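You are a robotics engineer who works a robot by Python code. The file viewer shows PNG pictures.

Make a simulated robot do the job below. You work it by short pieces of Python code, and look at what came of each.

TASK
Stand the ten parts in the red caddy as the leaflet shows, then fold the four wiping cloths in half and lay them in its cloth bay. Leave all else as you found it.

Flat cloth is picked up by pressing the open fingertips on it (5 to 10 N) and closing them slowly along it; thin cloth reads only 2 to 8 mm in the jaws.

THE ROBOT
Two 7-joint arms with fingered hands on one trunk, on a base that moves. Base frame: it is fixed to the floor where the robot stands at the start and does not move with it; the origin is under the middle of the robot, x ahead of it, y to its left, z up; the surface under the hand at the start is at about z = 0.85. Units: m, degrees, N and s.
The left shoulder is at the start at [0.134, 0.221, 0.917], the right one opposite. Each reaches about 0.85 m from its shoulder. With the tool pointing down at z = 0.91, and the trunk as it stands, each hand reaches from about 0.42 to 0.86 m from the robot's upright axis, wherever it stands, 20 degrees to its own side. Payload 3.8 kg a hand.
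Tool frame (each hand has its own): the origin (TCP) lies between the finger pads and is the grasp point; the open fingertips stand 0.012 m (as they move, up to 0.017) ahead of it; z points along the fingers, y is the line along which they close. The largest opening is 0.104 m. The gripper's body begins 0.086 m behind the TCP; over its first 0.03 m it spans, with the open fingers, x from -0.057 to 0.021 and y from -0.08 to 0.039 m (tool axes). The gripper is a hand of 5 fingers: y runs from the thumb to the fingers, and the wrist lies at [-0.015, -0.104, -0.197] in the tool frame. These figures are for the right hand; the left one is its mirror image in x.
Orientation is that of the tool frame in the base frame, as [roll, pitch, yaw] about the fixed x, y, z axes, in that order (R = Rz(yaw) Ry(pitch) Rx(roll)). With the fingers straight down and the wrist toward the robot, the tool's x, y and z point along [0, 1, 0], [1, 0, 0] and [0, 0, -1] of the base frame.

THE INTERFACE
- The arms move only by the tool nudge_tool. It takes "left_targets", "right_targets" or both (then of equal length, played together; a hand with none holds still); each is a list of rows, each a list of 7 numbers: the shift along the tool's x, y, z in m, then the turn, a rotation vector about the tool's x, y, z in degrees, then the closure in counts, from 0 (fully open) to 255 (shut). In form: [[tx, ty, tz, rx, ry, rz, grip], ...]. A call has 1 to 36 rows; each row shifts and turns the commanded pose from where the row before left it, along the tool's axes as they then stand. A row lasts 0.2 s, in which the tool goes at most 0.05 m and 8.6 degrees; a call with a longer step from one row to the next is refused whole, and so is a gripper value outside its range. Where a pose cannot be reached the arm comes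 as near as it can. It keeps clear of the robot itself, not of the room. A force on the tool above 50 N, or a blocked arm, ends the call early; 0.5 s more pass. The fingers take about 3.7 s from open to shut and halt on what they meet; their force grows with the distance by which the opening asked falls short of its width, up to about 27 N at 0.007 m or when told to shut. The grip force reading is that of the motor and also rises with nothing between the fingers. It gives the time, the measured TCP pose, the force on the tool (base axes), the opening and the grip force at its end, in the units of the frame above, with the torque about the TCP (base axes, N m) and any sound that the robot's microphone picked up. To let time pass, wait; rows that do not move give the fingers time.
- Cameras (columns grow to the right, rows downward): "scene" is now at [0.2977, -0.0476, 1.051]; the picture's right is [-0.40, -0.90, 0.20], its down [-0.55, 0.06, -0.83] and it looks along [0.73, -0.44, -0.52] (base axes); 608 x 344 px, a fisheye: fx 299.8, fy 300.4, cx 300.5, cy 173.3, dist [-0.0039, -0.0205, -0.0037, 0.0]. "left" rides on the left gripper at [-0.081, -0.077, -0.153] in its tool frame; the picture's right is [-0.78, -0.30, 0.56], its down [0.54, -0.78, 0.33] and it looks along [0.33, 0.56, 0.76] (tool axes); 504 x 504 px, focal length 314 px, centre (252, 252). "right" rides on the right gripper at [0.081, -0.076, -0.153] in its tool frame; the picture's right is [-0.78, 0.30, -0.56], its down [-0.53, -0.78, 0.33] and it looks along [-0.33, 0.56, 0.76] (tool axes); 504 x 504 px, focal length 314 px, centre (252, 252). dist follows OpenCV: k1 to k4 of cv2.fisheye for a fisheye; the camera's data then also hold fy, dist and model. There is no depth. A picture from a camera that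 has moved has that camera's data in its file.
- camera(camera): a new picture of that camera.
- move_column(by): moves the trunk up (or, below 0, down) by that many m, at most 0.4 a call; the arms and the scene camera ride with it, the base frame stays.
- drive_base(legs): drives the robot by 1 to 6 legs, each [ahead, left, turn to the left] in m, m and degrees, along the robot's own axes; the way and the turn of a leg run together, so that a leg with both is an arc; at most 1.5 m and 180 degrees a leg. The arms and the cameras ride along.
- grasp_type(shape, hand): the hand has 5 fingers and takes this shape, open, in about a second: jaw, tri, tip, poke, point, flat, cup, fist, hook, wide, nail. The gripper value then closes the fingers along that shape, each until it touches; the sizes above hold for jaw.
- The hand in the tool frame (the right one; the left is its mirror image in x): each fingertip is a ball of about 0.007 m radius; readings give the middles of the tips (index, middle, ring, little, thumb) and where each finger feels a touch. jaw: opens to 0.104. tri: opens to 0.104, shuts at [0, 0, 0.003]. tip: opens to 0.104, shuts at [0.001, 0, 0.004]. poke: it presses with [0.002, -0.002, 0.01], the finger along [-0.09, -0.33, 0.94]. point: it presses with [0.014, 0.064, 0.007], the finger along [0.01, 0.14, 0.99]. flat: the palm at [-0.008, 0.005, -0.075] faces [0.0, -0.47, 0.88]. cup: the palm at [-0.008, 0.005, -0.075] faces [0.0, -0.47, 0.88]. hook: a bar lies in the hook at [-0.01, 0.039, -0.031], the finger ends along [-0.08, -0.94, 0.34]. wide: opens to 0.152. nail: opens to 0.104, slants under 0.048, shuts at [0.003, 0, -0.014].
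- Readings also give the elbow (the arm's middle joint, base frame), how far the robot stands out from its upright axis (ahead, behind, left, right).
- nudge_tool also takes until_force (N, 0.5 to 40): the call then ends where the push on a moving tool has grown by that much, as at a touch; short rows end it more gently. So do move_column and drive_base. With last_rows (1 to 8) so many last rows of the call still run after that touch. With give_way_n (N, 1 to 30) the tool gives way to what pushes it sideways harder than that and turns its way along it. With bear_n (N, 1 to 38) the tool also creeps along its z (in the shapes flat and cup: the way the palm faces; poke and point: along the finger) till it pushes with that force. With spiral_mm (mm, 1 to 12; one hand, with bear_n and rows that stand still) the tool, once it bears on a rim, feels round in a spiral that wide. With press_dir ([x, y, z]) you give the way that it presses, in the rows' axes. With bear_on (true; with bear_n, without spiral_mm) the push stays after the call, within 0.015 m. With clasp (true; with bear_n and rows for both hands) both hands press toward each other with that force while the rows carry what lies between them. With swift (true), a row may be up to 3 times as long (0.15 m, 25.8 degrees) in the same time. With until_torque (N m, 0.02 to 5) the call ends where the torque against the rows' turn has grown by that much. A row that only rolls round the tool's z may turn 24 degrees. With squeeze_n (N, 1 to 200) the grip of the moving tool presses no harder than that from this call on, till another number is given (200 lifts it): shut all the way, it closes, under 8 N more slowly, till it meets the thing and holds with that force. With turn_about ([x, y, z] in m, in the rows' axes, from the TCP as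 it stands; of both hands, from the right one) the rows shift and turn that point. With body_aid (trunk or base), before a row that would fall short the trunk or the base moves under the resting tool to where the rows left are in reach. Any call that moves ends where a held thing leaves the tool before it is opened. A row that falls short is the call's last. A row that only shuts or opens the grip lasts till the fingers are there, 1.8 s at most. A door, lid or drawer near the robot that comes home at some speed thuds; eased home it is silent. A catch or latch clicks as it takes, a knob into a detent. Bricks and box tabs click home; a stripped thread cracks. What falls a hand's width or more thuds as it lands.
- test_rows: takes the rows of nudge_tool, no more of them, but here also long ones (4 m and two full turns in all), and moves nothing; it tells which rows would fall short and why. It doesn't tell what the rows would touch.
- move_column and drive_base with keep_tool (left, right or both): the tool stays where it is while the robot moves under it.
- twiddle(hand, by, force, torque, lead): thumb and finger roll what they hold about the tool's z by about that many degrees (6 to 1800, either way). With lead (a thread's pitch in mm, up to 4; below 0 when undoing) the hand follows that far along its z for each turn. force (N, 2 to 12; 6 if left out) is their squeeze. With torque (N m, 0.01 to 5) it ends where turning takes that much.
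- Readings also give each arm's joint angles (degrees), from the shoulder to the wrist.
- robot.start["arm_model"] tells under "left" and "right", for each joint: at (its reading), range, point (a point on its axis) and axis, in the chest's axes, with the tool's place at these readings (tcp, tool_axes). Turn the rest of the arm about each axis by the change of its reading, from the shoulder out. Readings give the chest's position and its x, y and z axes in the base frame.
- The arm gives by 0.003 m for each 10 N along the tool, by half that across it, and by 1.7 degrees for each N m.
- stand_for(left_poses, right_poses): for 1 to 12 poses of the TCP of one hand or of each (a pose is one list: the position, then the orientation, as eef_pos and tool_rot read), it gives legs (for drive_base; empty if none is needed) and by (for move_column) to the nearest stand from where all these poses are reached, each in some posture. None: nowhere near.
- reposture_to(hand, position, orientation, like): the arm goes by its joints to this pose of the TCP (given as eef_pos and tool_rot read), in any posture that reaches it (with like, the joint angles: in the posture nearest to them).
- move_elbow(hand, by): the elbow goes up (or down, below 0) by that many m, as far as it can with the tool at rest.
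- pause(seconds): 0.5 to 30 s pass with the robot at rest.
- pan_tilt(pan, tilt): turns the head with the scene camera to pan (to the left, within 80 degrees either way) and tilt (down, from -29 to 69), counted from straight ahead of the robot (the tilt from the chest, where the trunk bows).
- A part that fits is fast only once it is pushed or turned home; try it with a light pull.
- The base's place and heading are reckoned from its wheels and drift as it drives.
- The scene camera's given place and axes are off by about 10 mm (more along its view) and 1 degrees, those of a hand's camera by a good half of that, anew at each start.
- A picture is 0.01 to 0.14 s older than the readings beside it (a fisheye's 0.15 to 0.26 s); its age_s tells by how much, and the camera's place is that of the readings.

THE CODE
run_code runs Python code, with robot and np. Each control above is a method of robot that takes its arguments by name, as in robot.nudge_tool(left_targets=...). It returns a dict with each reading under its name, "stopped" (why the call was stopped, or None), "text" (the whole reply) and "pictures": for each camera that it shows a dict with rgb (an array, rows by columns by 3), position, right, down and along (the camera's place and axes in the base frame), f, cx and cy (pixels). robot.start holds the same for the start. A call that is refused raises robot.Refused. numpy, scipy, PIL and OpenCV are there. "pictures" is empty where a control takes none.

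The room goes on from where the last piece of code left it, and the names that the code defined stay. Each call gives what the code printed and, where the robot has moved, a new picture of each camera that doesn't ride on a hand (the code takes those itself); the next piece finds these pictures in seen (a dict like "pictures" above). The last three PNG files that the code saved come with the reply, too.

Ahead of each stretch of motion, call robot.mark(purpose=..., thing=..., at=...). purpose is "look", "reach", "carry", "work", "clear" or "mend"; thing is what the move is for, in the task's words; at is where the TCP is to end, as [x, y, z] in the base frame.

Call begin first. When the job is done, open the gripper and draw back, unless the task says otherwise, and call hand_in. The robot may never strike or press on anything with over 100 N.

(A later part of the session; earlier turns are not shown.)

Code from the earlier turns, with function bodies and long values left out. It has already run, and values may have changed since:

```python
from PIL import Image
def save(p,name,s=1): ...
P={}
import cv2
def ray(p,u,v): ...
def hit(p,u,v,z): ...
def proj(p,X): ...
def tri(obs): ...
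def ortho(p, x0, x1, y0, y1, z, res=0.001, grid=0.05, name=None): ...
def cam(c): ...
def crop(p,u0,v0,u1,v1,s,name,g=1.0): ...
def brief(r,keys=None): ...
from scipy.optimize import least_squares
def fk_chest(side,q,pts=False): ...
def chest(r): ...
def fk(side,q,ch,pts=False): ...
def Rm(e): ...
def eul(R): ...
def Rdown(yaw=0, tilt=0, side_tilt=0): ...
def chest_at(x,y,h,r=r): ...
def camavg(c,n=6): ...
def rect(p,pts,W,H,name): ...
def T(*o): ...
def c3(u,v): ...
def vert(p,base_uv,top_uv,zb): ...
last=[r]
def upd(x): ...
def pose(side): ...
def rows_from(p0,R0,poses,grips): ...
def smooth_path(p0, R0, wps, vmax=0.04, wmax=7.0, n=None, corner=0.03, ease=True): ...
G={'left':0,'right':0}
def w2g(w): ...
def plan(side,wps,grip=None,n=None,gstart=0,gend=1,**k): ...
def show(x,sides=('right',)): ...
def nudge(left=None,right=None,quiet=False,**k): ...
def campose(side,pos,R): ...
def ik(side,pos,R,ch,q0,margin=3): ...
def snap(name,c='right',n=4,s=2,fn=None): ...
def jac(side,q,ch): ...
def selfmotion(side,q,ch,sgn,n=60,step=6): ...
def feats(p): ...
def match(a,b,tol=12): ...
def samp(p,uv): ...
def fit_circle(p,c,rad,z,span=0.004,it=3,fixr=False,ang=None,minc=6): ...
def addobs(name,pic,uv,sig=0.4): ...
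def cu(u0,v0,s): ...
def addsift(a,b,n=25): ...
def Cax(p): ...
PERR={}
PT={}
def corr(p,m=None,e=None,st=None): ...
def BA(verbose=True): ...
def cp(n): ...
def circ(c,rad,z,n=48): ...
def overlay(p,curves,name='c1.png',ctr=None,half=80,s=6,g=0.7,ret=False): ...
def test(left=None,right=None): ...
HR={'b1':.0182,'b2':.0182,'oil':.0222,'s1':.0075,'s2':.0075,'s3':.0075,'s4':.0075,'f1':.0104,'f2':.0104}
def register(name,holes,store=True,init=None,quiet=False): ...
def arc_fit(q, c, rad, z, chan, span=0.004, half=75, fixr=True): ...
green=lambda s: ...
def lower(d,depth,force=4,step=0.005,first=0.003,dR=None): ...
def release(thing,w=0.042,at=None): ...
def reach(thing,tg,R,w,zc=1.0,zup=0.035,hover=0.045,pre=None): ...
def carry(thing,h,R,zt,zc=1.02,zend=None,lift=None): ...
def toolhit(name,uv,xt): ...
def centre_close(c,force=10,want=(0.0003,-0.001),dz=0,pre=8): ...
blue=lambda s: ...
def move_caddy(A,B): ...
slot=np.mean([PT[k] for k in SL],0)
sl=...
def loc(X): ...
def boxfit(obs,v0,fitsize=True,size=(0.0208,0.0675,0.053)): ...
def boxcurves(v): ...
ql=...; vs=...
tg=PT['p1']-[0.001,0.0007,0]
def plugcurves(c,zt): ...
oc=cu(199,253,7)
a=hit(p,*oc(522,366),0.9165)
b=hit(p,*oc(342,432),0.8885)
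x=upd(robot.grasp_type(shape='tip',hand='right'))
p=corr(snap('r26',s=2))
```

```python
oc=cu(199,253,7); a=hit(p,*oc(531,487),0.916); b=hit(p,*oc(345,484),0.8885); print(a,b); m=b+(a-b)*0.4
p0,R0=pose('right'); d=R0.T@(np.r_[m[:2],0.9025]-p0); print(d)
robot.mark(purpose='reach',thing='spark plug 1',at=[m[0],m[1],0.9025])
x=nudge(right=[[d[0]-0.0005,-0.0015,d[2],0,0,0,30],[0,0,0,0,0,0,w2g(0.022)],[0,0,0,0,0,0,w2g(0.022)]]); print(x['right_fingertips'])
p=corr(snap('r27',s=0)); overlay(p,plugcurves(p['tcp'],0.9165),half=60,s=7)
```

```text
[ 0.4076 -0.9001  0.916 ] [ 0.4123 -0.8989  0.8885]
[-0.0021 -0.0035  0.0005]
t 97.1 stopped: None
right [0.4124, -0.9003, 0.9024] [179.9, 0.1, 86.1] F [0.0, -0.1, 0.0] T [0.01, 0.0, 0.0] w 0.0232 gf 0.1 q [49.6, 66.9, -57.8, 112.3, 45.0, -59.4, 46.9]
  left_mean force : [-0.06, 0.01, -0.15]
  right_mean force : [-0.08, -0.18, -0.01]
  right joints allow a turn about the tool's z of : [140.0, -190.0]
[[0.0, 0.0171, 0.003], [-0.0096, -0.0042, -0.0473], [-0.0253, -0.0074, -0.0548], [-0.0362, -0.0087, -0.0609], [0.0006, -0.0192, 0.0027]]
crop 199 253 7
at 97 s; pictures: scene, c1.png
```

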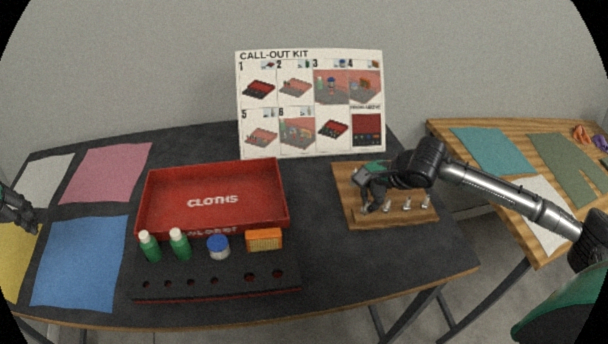

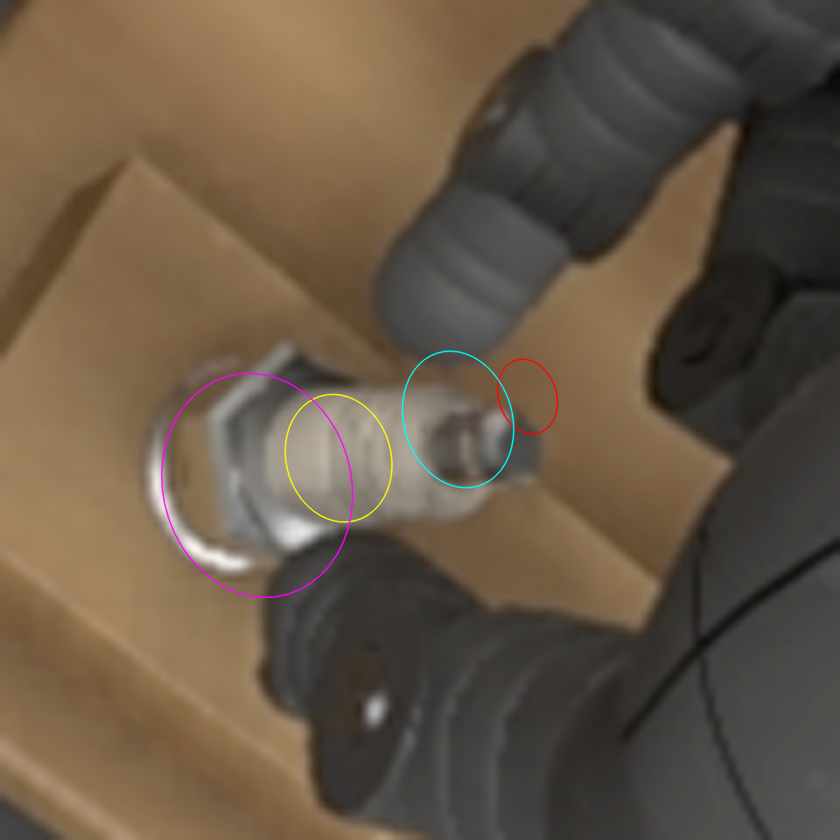

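```python
x=nudge(right=[[0.0003,0,0,0,0,0,w2g(0.018)],[0,0,0,0,0,0,255],[0,0,0,0,0,0,255]],squeeze_n=9); print(x['right_fingertips'])
p=corr(snap('r28',s=0)); overlay(p,plugcurves(p['tcp'],0.9165),half=60,s=7)
```

```text
t 99.4 stopped: None
right [0.4126, -0.9004, 0.9023] [179.9, 0.2, 86.1] F [0.3, -0.1, 0.0] T [0.01, -0.03, -0.01] w 0.0064 gf 7.7 q [49.6, 66.9, -57.8, 112.2, 45.0, -59.4, 46.9]
  left_mean force : [-0.02, -0.01, -0.12]
  right_mean force : [0.17, -0.26, 0.02]
  right_touch : [[0.0024, 0.0052, 0.0038], None, None, None, [0.0019, -0.0042, 0.0029]]
  right joints allow a turn about the tool's z of : [140.0, -190.0]
[[0.0026, 0.0104, 0.0035], [-0.0096, -0.0028, -0.0533], [-0.0249, -0.0071, -0.0613], [-0.0352, -0.0078, -0.0679], [0.0013, -0.009, 0.0018]]
crop 199 253 7
at 99 s; pictures: scene, c1.png
```

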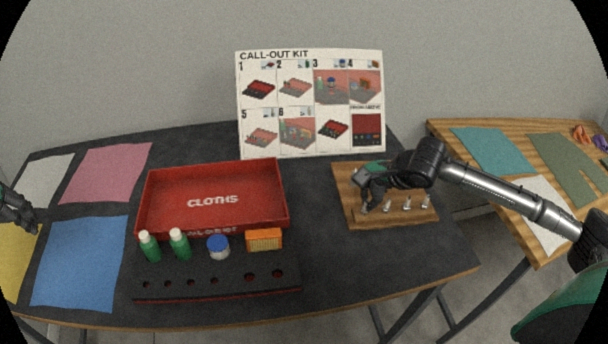

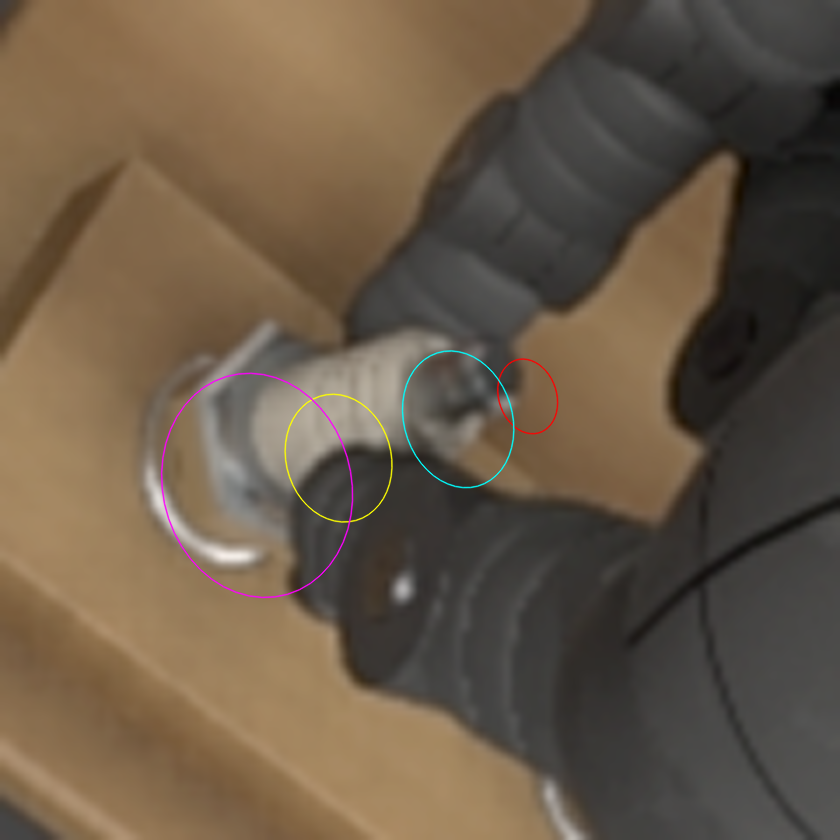

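```python
def carry_small(thing,hn,off,below,yaw=0,zc=0.972,gap=0.007,e=(0,-0.001,-0.0005)):
    p0,R0=pose('right'); R=Rdown(yaw); h=PT[hn]-np.array(e)-R@np.array([off[0],off[1],0]); zt=h[2]+gap+below
    d=(h-p0)*[1,1,0]; d/=np.linalg.norm(d)
    wps=[(p0+[0,0,0.035],R0),(np.r_[(p0+d*0.04)[:2],zc],R0),(np.r_[(h-d*0.04)[:2],zc],R),(np.r_[h[:2],zt+0.022],R),(np.r_[h[:2],zt],R)]
    rows=plan('right',wps,corner=0.015); print('rows',len(rows))
    if not test(right=rows): return None
    robot.mark(purpose='carry',thing=thing,at=[h[0],h[1],zt-gap-0.013])
    return nudge(right=rows)
x=carry_small('spark plug 1','s1',(0.002,0.0005),0.044); print(x['right_fingertips'],x['right_elbow'])
def look_hole(tag,hn,rh,lh,curves=lambda q:[],half=45):
    snap('r'+tag,s=0); snap('l'+tag,'left',s=0)
    qr=register('r'+tag,rh,store=False,init=look_hole.er); ql=register('l'+tag,lh,store=False,init=look_hole.el); look_hole.er=PERR['r'+tag]; look_hole.el=PERR['l'+tag]
    cs=[circ(PT[hn],HR[hn],PT[hn][2])]+curves(qr)
    a=overlay(qr,cs,ctr=proj(qr,PT[hn]+[0,0,0.025]),half=half,s=9,g=0.55,ret=True); look_hole.cr=overlay.cu
    b=overlay(ql,cs,ctr=proj(ql,PT[hn]+[0,0,0.025]),half=27,s=15,g=0.55,ret=True); look_hole.cl=overlay.cu
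    Image.fromarray(a).save('c1.png'); Image.fromarray(b).save('c2.png'); return qr,ql
look_hole.er=PERR['r9']; look_hole.el=PERR['l23']
qr,ql=look_hole('29','s1',['s2','s3','s4'],['s3','s4','f1','f2','s2']); save(P['r29'],'right.png',2)
```

```text
rows 20
TEST: every row is in reach
t 104.0 stopped: None
right [0.3587, -0.4179, 0.9293] [180.0, -0.3, 90.0] F [-0.1, -0.2, -0.2] T [0.03, 0.0, 0.01] w 0.0064 gf 8.7 q [74.5, -8.3, -87.9, 86.8, 33.0, -91.6, 86.4]
  right_touch : [[0.0019, 0.0048, 0.0039], None, None, None, [0.002, -0.0031, 0.0031]]
  right joints allow a turn about the tool's z of : [30.0, -140.0]
[[0.0007, 0.0093, 0.0041], [-0.0086, -0.0027, -0.059], [-0.0248, -0.0042, -0.0651], [-0.0372, -0.0055, -0.0703], [-0.0005, -0.0085, 0.0016]] [0.2159, -0.761, 1.1161]
r29 err deg [-0.02  0.    0.14] mm [-0.1 -1.7 -0.3] n 3 res 0.07
 skip s3 (array([ 0.3473, -0.5093]), np.float64(0.007553150152154959), np.float64(0.26181689207524766), 43)
 skip f2 None
l29 err deg [ 0.04 -0.05 -0.29] mm [ 1.1 -0.3  1. ] n 3 res 0.21
crop 190 273 9
crop 299 135 15
at 104 s; pictures: scene, c1.png, c2.png, right.png
```

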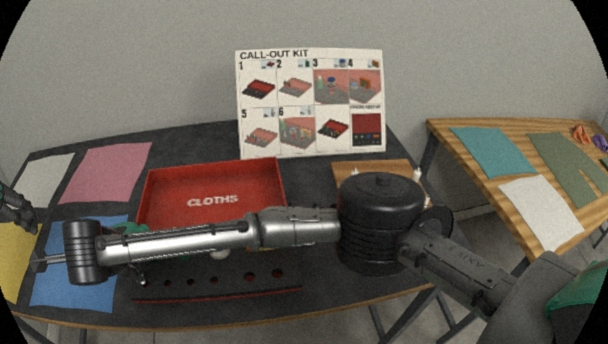

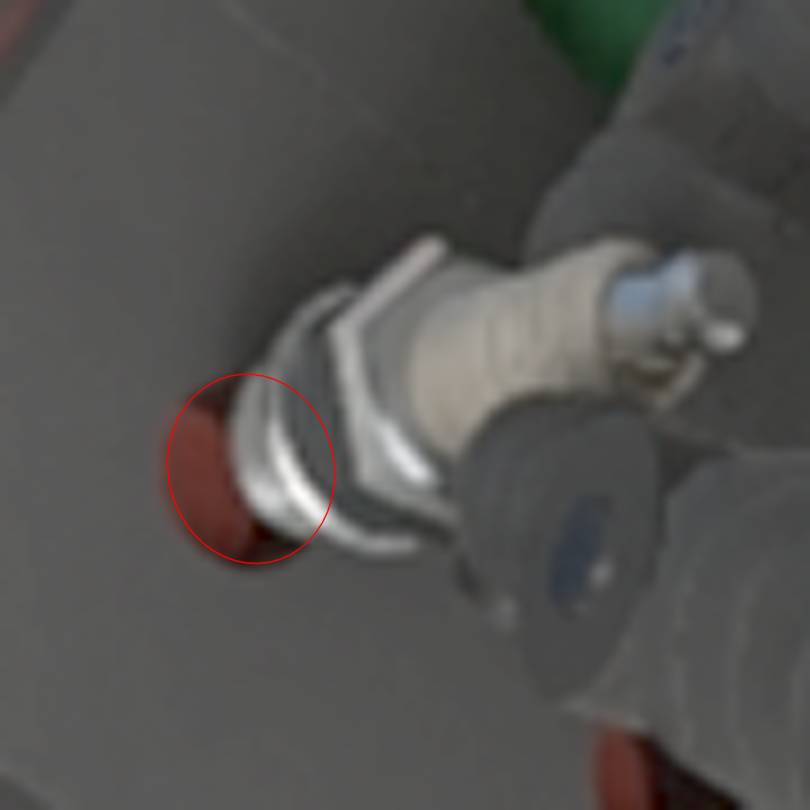

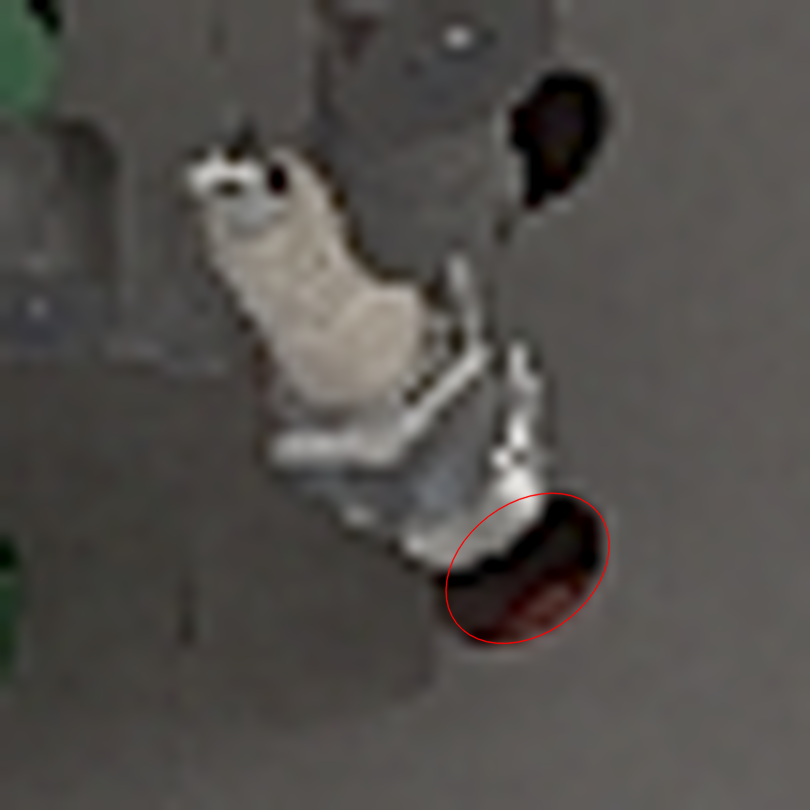

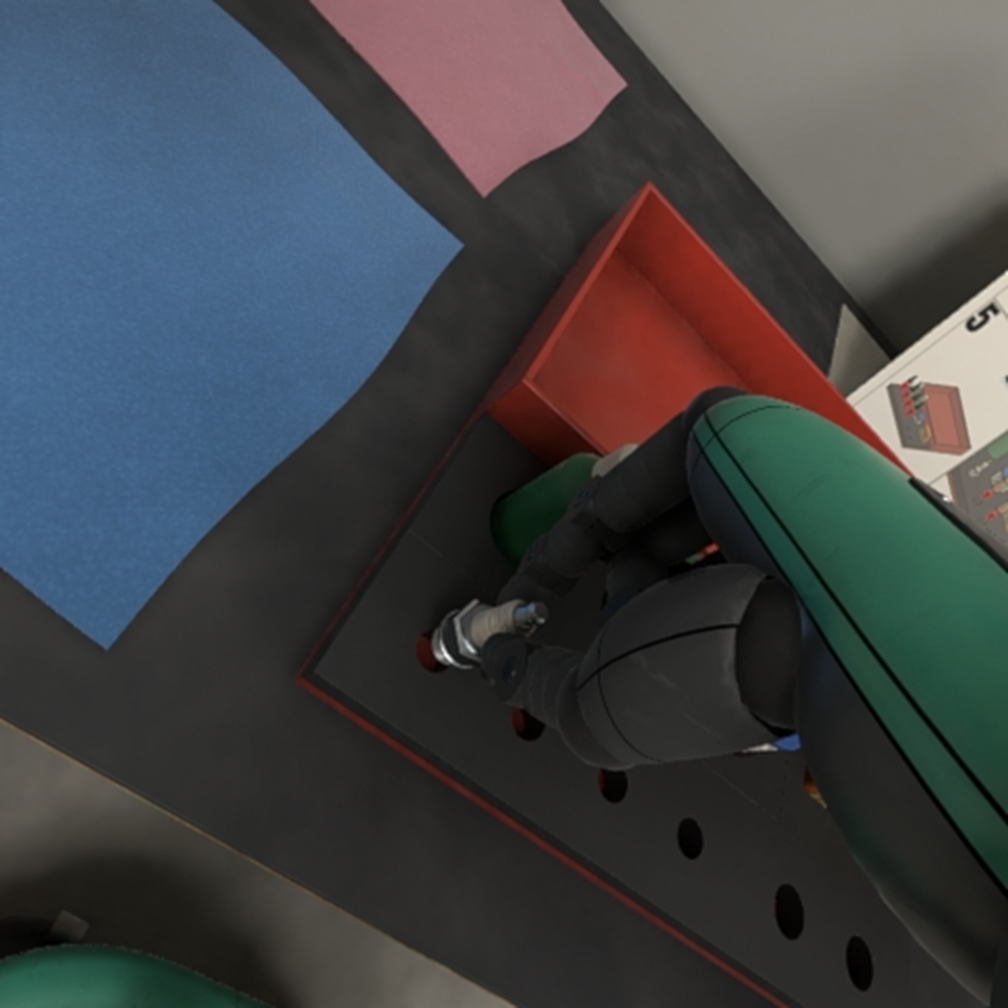

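```python
def cfit(q,pts,z,rad,c0):
    X=np.array([hit(q,*uv,z)[:2] for uv in pts]); s=least_squares(lambda v:(np.linalg.norm(X-v,axis=1)-rad)*1000,np.array(c0[:2]),x_scale=1e-3); return s.x,np.abs(s.fun).max().round(2)
def rel(qr,ql,hn,rad,rp,lp,rh=None,lh=None):
    cr,cl=look_hole.cr,look_hole.cl; h=PT[hn]
    hr=cfit(qr,[cr(*u) for u in rh],h[2],HR[hn],h) if rh else (h[:2],0); hl=cfit(ql,[cl(*u) for u in lh],h[2],HR[hn],h) if lh else (h[:2],0)
    print('hole offsets',(hr[0]-h[:2])*1000,hr[1],(hl[0]-h[:2])*1000,hl[1])
    for dz in (0.005,0.007,0.009,0.011):
        a=cfit(qr,[cr(*u) for u in rp],h[2]+dz,rad,h); b=cfit(ql,[cl(*u) for u in lp],h[2]+dz,rad,h)
        print(dz,((a[0]-hr[0])*1000).round(1),a[1],((b[0]-hl[0])*1000).round(1),b[1])
rel(qr,ql,'s1',0.0063,[(233,420),(236,460),(252,500),(290,531),(243,383)],[(410,545),(445,568),(490,556),(530,526),(544,495)],[(165,460),(181,520),(240,568),(185,400)],[(437,600),(470,643),(520,643),(580,605),(604,545),(575,495)])
X,e=tri([(qr,*look_hole.cr(721,297)),(ql,*look_hole.cl(228,175))]); print((X-PT['s1'])*1000,e)
```

```text
hole offsets [-0.3107  0.161 ] 0.26 [0.487  0.0139] 0.5
0.005 [ 1.9 -1.3] 0.57 [ 1.8 -4.8] 0.25
0.007 [ 1.2 -0.6] 0.54 [ 1.1 -3.2] 0.24
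0.009 [0.5 0.2] 0.5 [ 0.5 -1.6] 0.23
0.011 [-0.3  1. ] 0.47 [-0.1 -0.1] 0.22
[ 2.8008 -2.6634 58.2299] [array([-1. ,  0.7]), array([-0.5, -0.2])]
at 104 s; pictures: none, as the robot has not moved
```

```python
x=lower((0.0,0.0),0.032,force=3,step=0.004)
qr,ql=look_hole('30','s1',['s2','s3','s4'],['s4','f1','f2','s3'])
```

```text
t 105.7 stopped: stopped in row 6 (right hand): the force on the tool changed by as much as was asked; the commanded pose now lies on the row's line, as far along as the tool got
right [0.3586, -0.4182, 0.9181] [180.0, -0.3, 90.0] F [-0.1, -0.4, 0.8] T [0.02, 0.0, 0.01] w 0.0067 gf 8.9 q [73.4, -8.2, -88.7, 86.2, 32.0, -90.6, 86.7]
  right_touch : [[0.0018, 0.0049, 0.0041], None, None, None, [0.0021, -0.0026, 0.0029]]
  right joints allow a turn about the tool's z of : [30.0, -140.0]
  stopped in row 6 (right hand) : the force on the tool changed by as much as was asked; the commanded pose now lies on the row's line, as far along as the tool got
 skip s2 (array([ 0.3541, -0.4637]), np.float64(0.008627911388752395), np.float64(0.2331861621886963), 47)
r30 err deg [-0.   -0.   -0.05] mm [ 0.3 -0.3  0.7] n 2 res 0.05
 skip f1 (array([ 0.3352, -0.6193]), np.float64(0.010508099463159252), np.float64(0.6497413369573722), 25)
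 skip f2 (array([ 0.326 , -0.6696]), np.float64(0.015317738506141178), np.float64(0.1493190683947475), 34)
 skip s3 (array([ 0.3466, -0.5099]), np.float64(0.009900094162686274), np.float64(0.5756098466397214), 53)
l30 err deg [-0.02  0.01 -0.01] mm [-0.2 -0.2  0.2] n 1 res 0.0
crop 199 272 9
crop 298 135 15
at 106 s; pictures: scene, c1.png, c2.png
```

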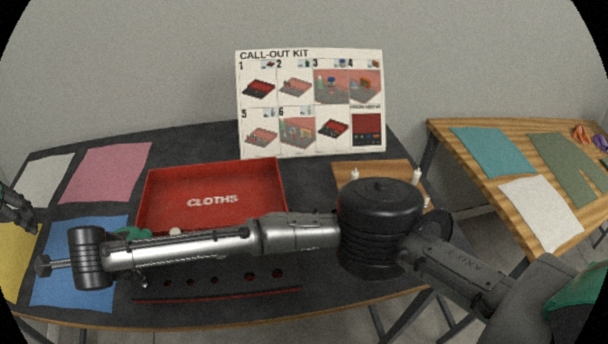

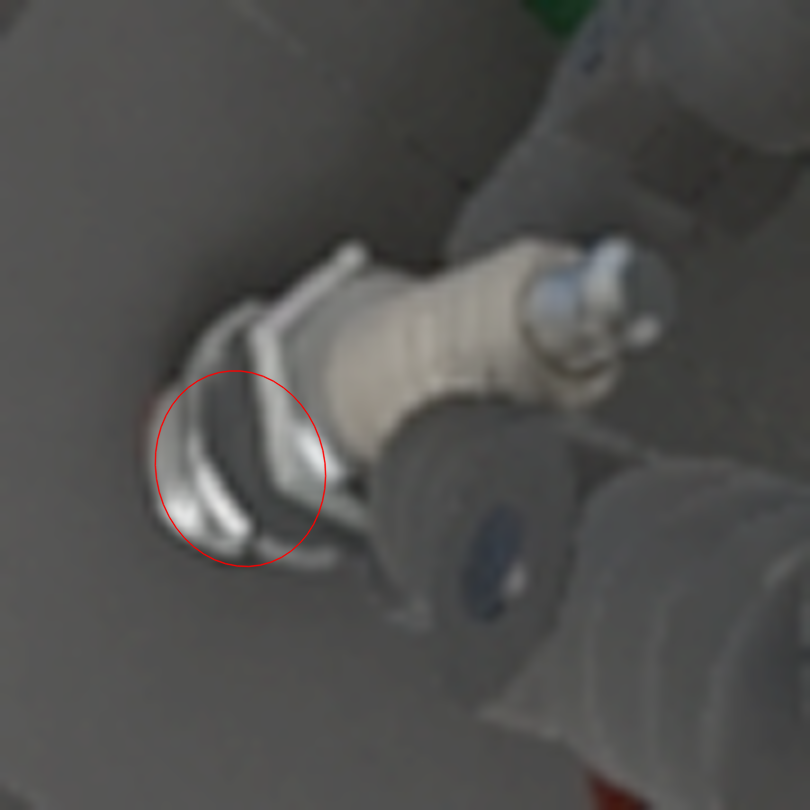

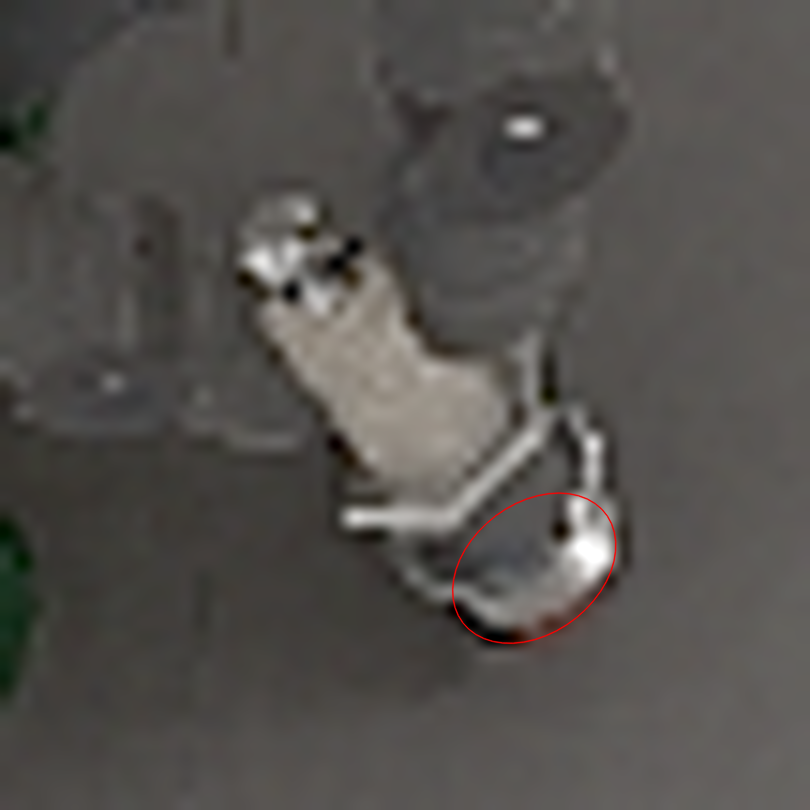

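```python
def retry(d,depth=0.02,force=3,up=0.0008):
    p0,R0=pose('right'); zs=np.arange(0.002,depth,0.003)
    ps=[(p0+[d[0]/2,d[1]/2,up],R0),(p0+[d[0],d[1],up],R0)]+[(p0+[d[0],d[1],-z],R0) for z in zs]
    return nudge(right=rows_from(p0,R0,ps,[G['right']]*len(ps)),until_force=force)
robot.mark(purpose='work',thing='spark plug 1',at=[0.359,-0.417,0.906])
x=retry((0.0004,0.001))
look_hole.el=PERR['l9'].copy()
qr,ql=look_hole('31','s1',['s3','s4','f1','f2'],['s4','f1','f2','s3'])
```

```text
t 107.1 stopped: stopped in row 5 (right hand): the force on the tool changed by as much as was asked; the commanded pose now lies on the row's line, as far along as the tool got
right [0.3591, -0.4168, 0.918] [180.0, -0.3, 90.0] F [-0.4, -0.5, -0.1] T [0.06, -0.07, 0.02] w 0.0067 gf 8.8 q [73.3, -8.5, -88.6, 85.8, 31.9, -90.6, 86.5]
  right_touch : [[0.002, 0.0049, 0.0042], None, None, None, [0.0015, -0.0028, 0.0029]]
  right joints allow a turn about the tool's z of : [30.0, -140.0]
  stopped in row 5 (right hand) : the force on the tool changed by as much as was asked; the commanded pose now lies on the row's line, as far along as the tool got
r31 err deg [ 0.03 -0.01  0.03] mm [ 0.2 -0.9  0. ] n 4 res 0.07
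 skip f1 (array([ 0.3203, -0.6224]), np.float64(0.01863825465004168), np.float64(0.5120991944948077), 15)
 skip f2 (array([ 0.3259, -0.6704]), np.float64(0.014523659674350776), np.float64(0.43663596166644647), 36)
 skip s3 (array([ 0.3478, -0.5098]), np.float64(0.009828464605577332), np.float64(0.7207120517256465), 55)
l31 err deg [-0.02  0.01 -0.01] mm [-0.3 -0.3  0.2] n 1 res 0.01
crop 200 273 9
crop 298 135 15
at 107 s; pictures: scene, c1.png, c2.png
```

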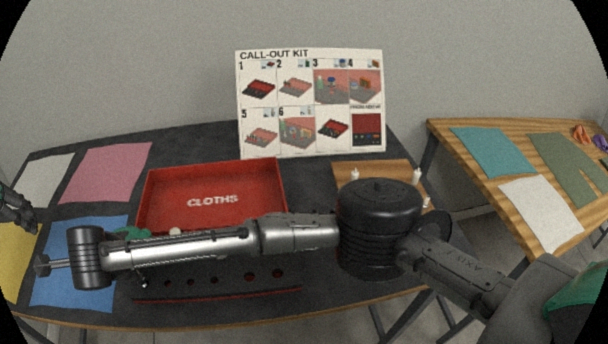

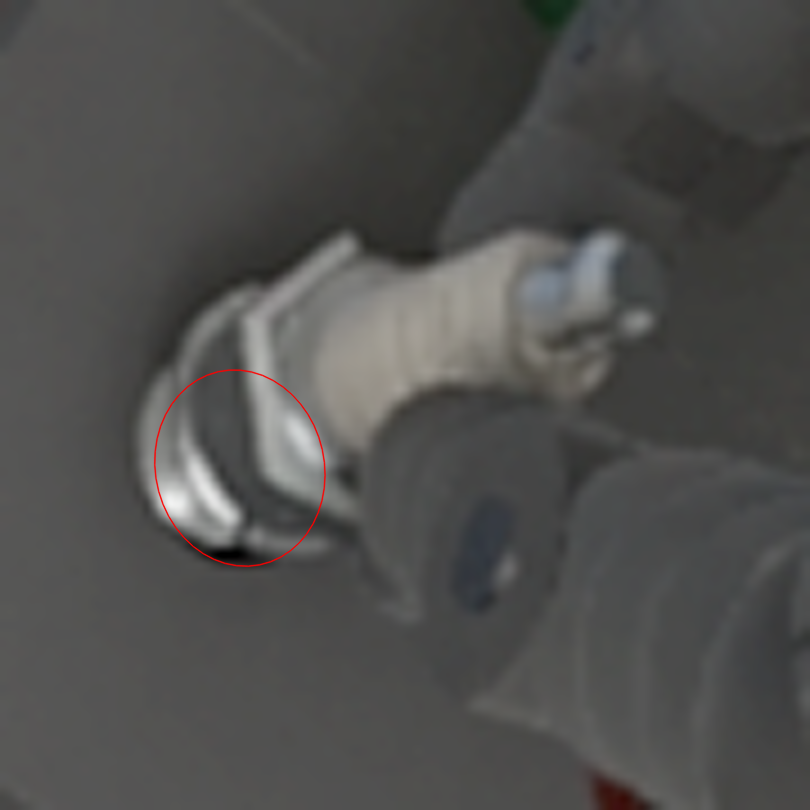

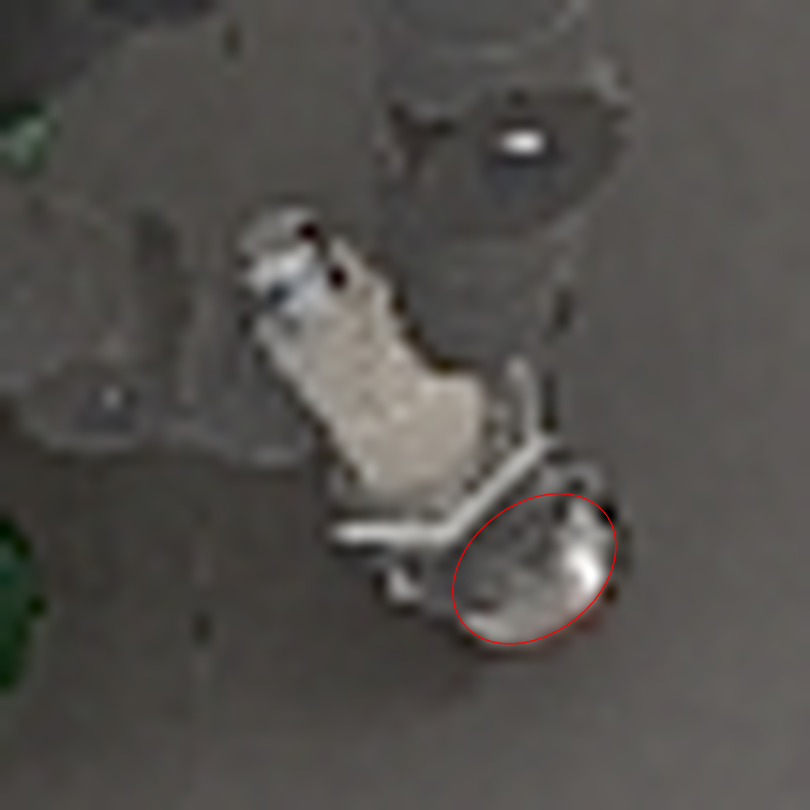

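```python
h=PT['s1']
def arcpts(q,c,rad,z,half=60,span=0.003):
    c=np.array(c[:2]); a0=np.arctan2(*(q['position'][:2]-c)[::-1]); pts=[]
    for a in a0+np.radians(np.linspace(-half,half,13)):
        rs=np.linspace(rad-span,rad+span,61); X=np.c_[c[0]+rs*np.cos(a),c[1]+rs*np.sin(a),np.full(61,z)]
        s=samp(q,proj(q,X))[:,1]; g=np.diff(s); j=np.argmin(g[5:])+5
        pts.append(c+(rs[j]+rs[j+1])/2*np.array([np.cos(a),np.sin(a)]))
    return np.array(pts)
for n,dz in [('r29',0.011),('l29',0.011),('r30',0),('l30',0),('r31',0),('l31',0)]:
    q=cp(n); X=arcpts(q,h+[0,0.001,0],0.0062,h[2]+dz)
    s=least_squares(lambda v:(np.linalg.norm(X-v,axis=1)-0.0062)*1000,h[:2],x_scale=1e-3,loss='cauchy',f_scale=0.3)
    s2=least_squares(lambda v:(np.linalg.norm(X-v[:2],axis=1)-v[2])*1000,np.r_[h[:2],0.0062],x_scale=1e-3,loss='cauchy',f_scale=0.3)
    print(n,((s.x-h[:2])*1000).round(1),np.abs(s.fun).round(1),'free',((s2.x-np.r_[h[:2],0])*1000).round(1))
ims=[]
for n,dz in [('r29',0.011),('r30',0),('r31',0)]:
    ims.append(ortho(cp(n),h[0]-0.015,h[0]+0.015,h[1]-0.015,h[1]+0.015,h[2]+dz,res=0.00007,grid=0))
row2=[ortho(cp(n),h[0]-0.015,h[0]+0.015,h[1]-0.015,h[1]+0.015,h[2]+dz,res=0.00007,grid=0) for n,dz in [('l29',0.011),('l30',0),('l31',0)]]
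def deco(im):
    im=(255*(im/255)**0.55).astype(np.uint8); c=(im.shape[1]//2,im.shape[0]//2); cv2.circle(im,c,int(0.0075/0.00007),(255,0,0),1); return im
Image.fromarray(np.vstack([np.hstack([deco(i) for i in ims]),np.hstack([deco(i) for i in row2])])).save('c1.png')
```

```text
r29 [-0.5  1.4] [0.3 0.2 2.8 0.5 0.1 0.6 3.  0.1 0.  0.2 0.2 2.3 1.8] free [0.2 0.2 7.3]
l29 [-0.7 -0.8] [2.1 2.2 0.5 0.5 0.  0.  0.3 0.5 0.1 0.1 0.5 0.  1.4] free [-1.4  2.2  3.4]
r30 [-0.6  1.4] [1.1 2.5 2.8 0.2 0.3 0.3 0.1 0.3 0.2 0.  0.1 2.2 1.7] free [0.2 1.3 6.9]
l30 [0.4 0.3] [0.3 0.2 0.3 0.6 0.6 1.5 1.1 0.2 0.1 0.3 0.3 0.1 2.2] free [ 2.6 -9.3 15.5]
r31 [ 1.7 -0. ] [2.9 2.9 0.4 0.1 2.8 0.4 3.2 3.  2.9 2.5 0.  0.1 0.1] free [ 19.8 -12.8  27.9]
l31 [0.9 1.9] [1.2 0.  0.1 0.4 0.5 1.2 0.4 0.1 0.7 0.4 0.  0.1 0.1] free [0.7 2.2 6. ]
at 107 s; pictures: c1.png
```

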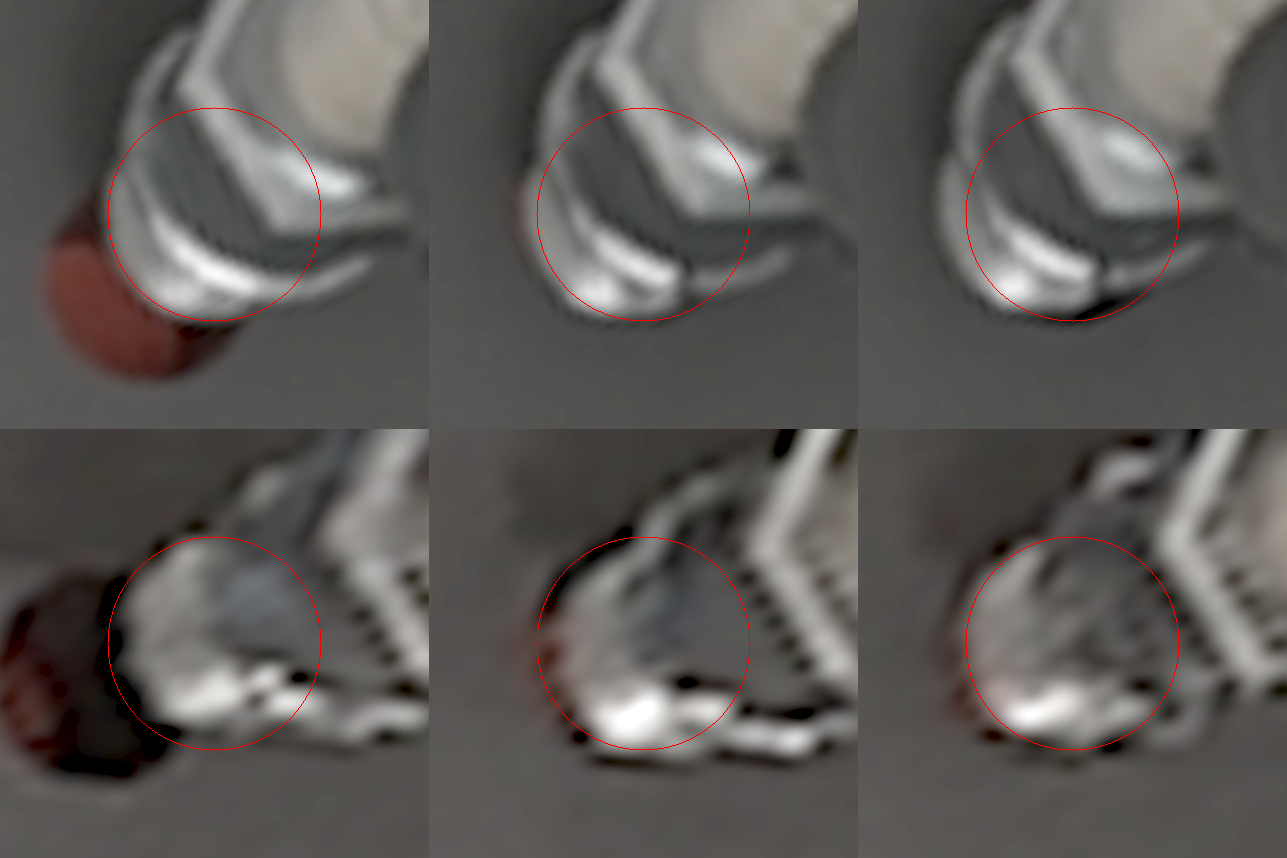

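```python
x=retry((-0.0002,-0.0007),up=0.001)
look_hole.el=PERR['l9'].copy()
snap('r32',s=0); snap('l32','left',s=0); PERR['r32']=PERR['r29']; PERR['l32']=PERR['l29']
def orthos(hn,items,name='c1.png',w=0.015):
    h=PT[hn]; res=w*2/430; ims=[]
    for n,dz in items:
        im=ortho(cp(n),h[0]-w,h[0]+w,h[1]-w,h[1]+w,h[2]+dz,res=res,grid=0)[:428,:428]
        im=np.ascontiguousarray((255*(im/255)**0.55).astype(np.uint8)); cv2.circle(im,(215,215),int(HR[hn]/res),(255,0,0),1); ims.append(im)
    Image.fromarray(np.hstack(ims)).save(name)
orthos('s1',[('r32',0),('l32',0)])
```

```text
t 108.5 stopped: stopped in row 5 (right hand): the force on the tool changed by as much as was asked; the commanded pose now lies on the row's line, as far along as the tool got
right [0.3593, -0.4175, 0.9182] [180.0, -0.2, 90.0] F [-0.1, -0.2, 0.3] T [0.0, -0.02, -0.01] w 0.0053 gf 8.8 q [73.2, -8.4, -88.5, 86.0, 31.8, -90.7, 86.4]
  right_touch : [[0.0019, 0.0041, 0.0042], None, None, None, [0.002, -0.0042, 0.0031]]
  right joints allow a turn about the tool's z of : [30.0, -140.0]
  stopped in row 5 (right hand) : the force on the tool changed by as much as was asked; the commanded pose now lies on the row's line, as far along as the tool got
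at 109 s; pictures: scene, c1.png
```

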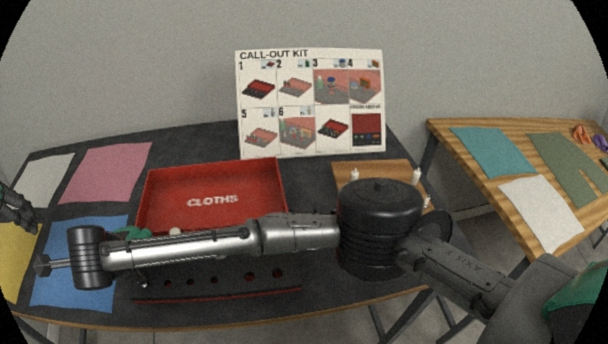

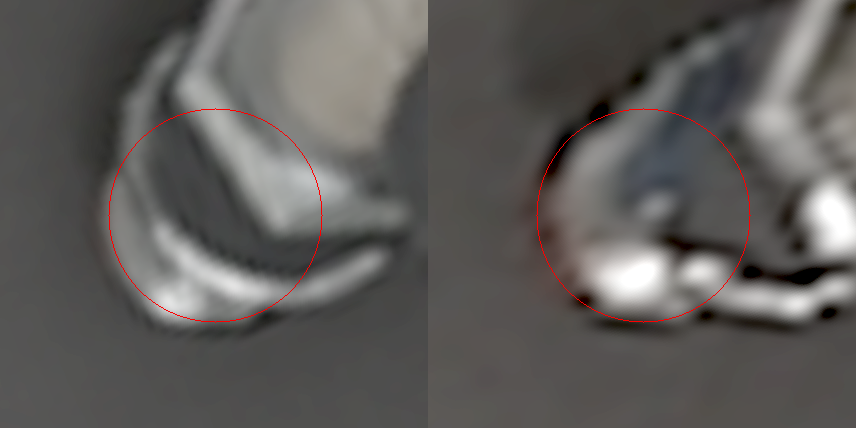

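```python
crop(P['l32'],220,60,380,210,7,'c1.png',0.6)
crop(P['r32'],190,190,370,380,6,'c2.png',0.5)
s=snap('s32','scene',s=0); crop(s,100,215,200,305,10,'c3.png',0.6)
print(last[0]['right_fingertips'])
```

```text
[[0.0007, 0.0093, 0.0041], [-0.0086, -0.0027, -0.059], [-0.0248, -0.0042, -0.0651], [-0.0372, -0.0055, -0.0703], [-0.0003, -0.0082, 0.0032]]
at 109 s; pictures: c1.png, c2.png, c3.png
```

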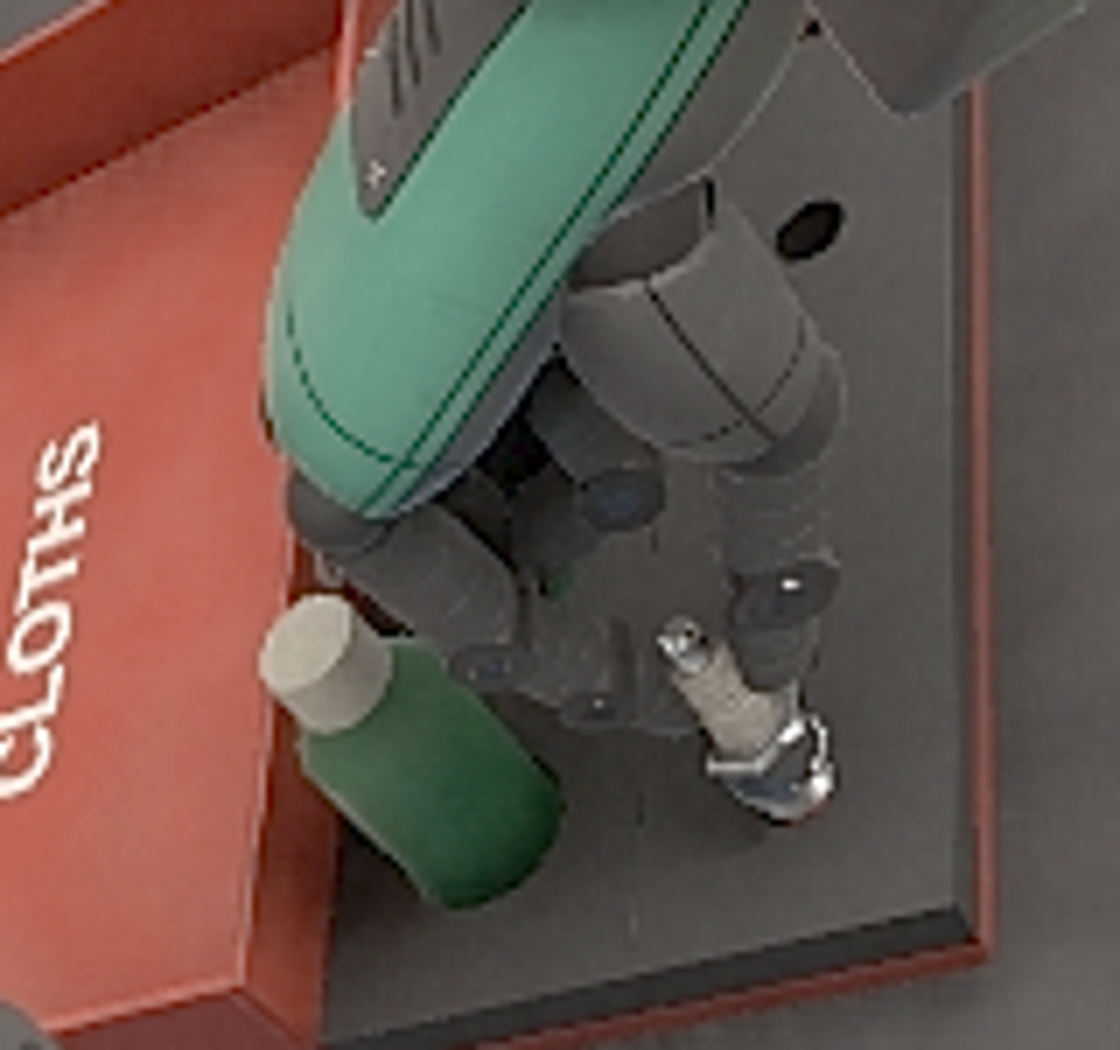

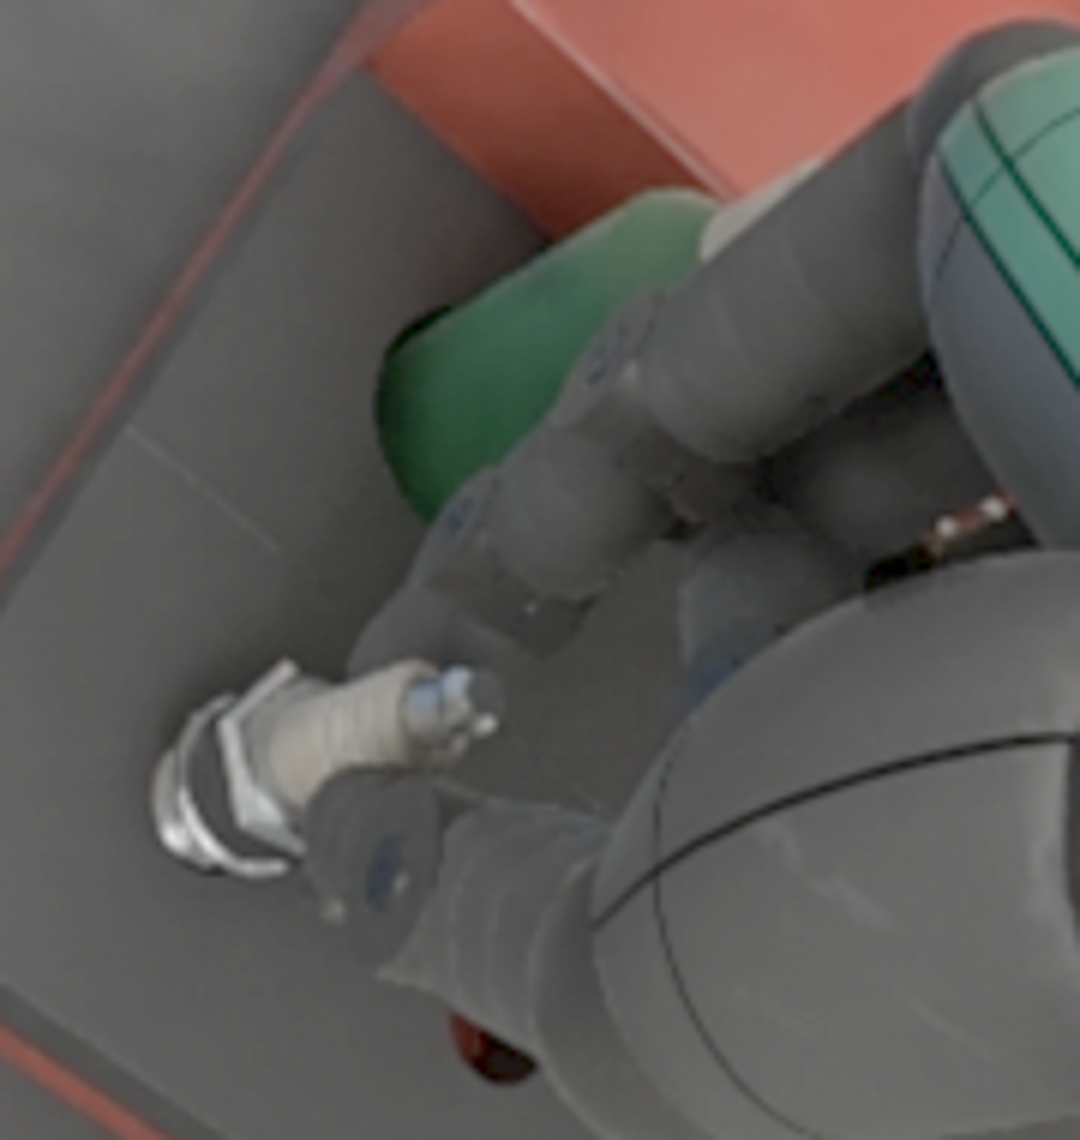

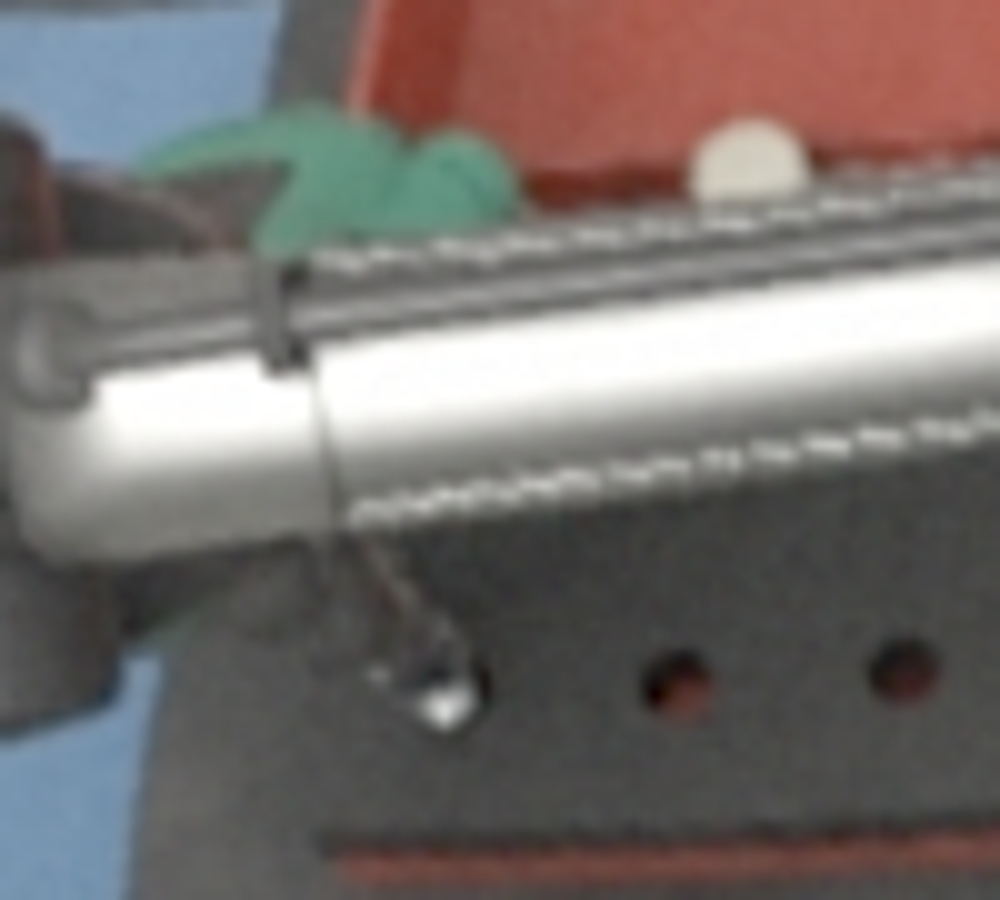

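```python
x=retry((0.0,-0.0013),up=0.001)
snap('r33',s=0); snap('l33','left',s=0); PERR['r33']=PERR['r29']; PERR['l33']=PERR['l29']
orthos('s1',[('r33',0),('l33',0)])
s=snap('s33','scene',n=10,s=0); crop(s,130,268,200,298,16,'c3.png',0.6)
```

```text
t 109.9 stopped: stopped in row 5 (right hand): the force on the tool changed by as much as was asked; the commanded pose now lies on the row's line, as far along as the tool got
right [0.359, -0.4193, 0.9174] [180.0, -0.2, 90.0] F [-0.1, -0.3, 0.7] T [0.02, -0.01, 0.0] w 0.0059 gf 9.3 q [73.0, -8.1, -88.4, 86.3, 31.6, -90.8, 86.4]
  right_touch : [[0.0017, 0.0046, 0.0047], None, None, None, [0.002, -0.0044, 0.003]]
  right joints allow a turn about the tool's z of : [30.0, -140.0]
  stopped in row 5 (right hand) : the force on the tool changed by as much as was asked; the commanded pose now lies on the row's line, as far along as the tool got
at 110 s; pictures: scene, c1.png, c3.png
```

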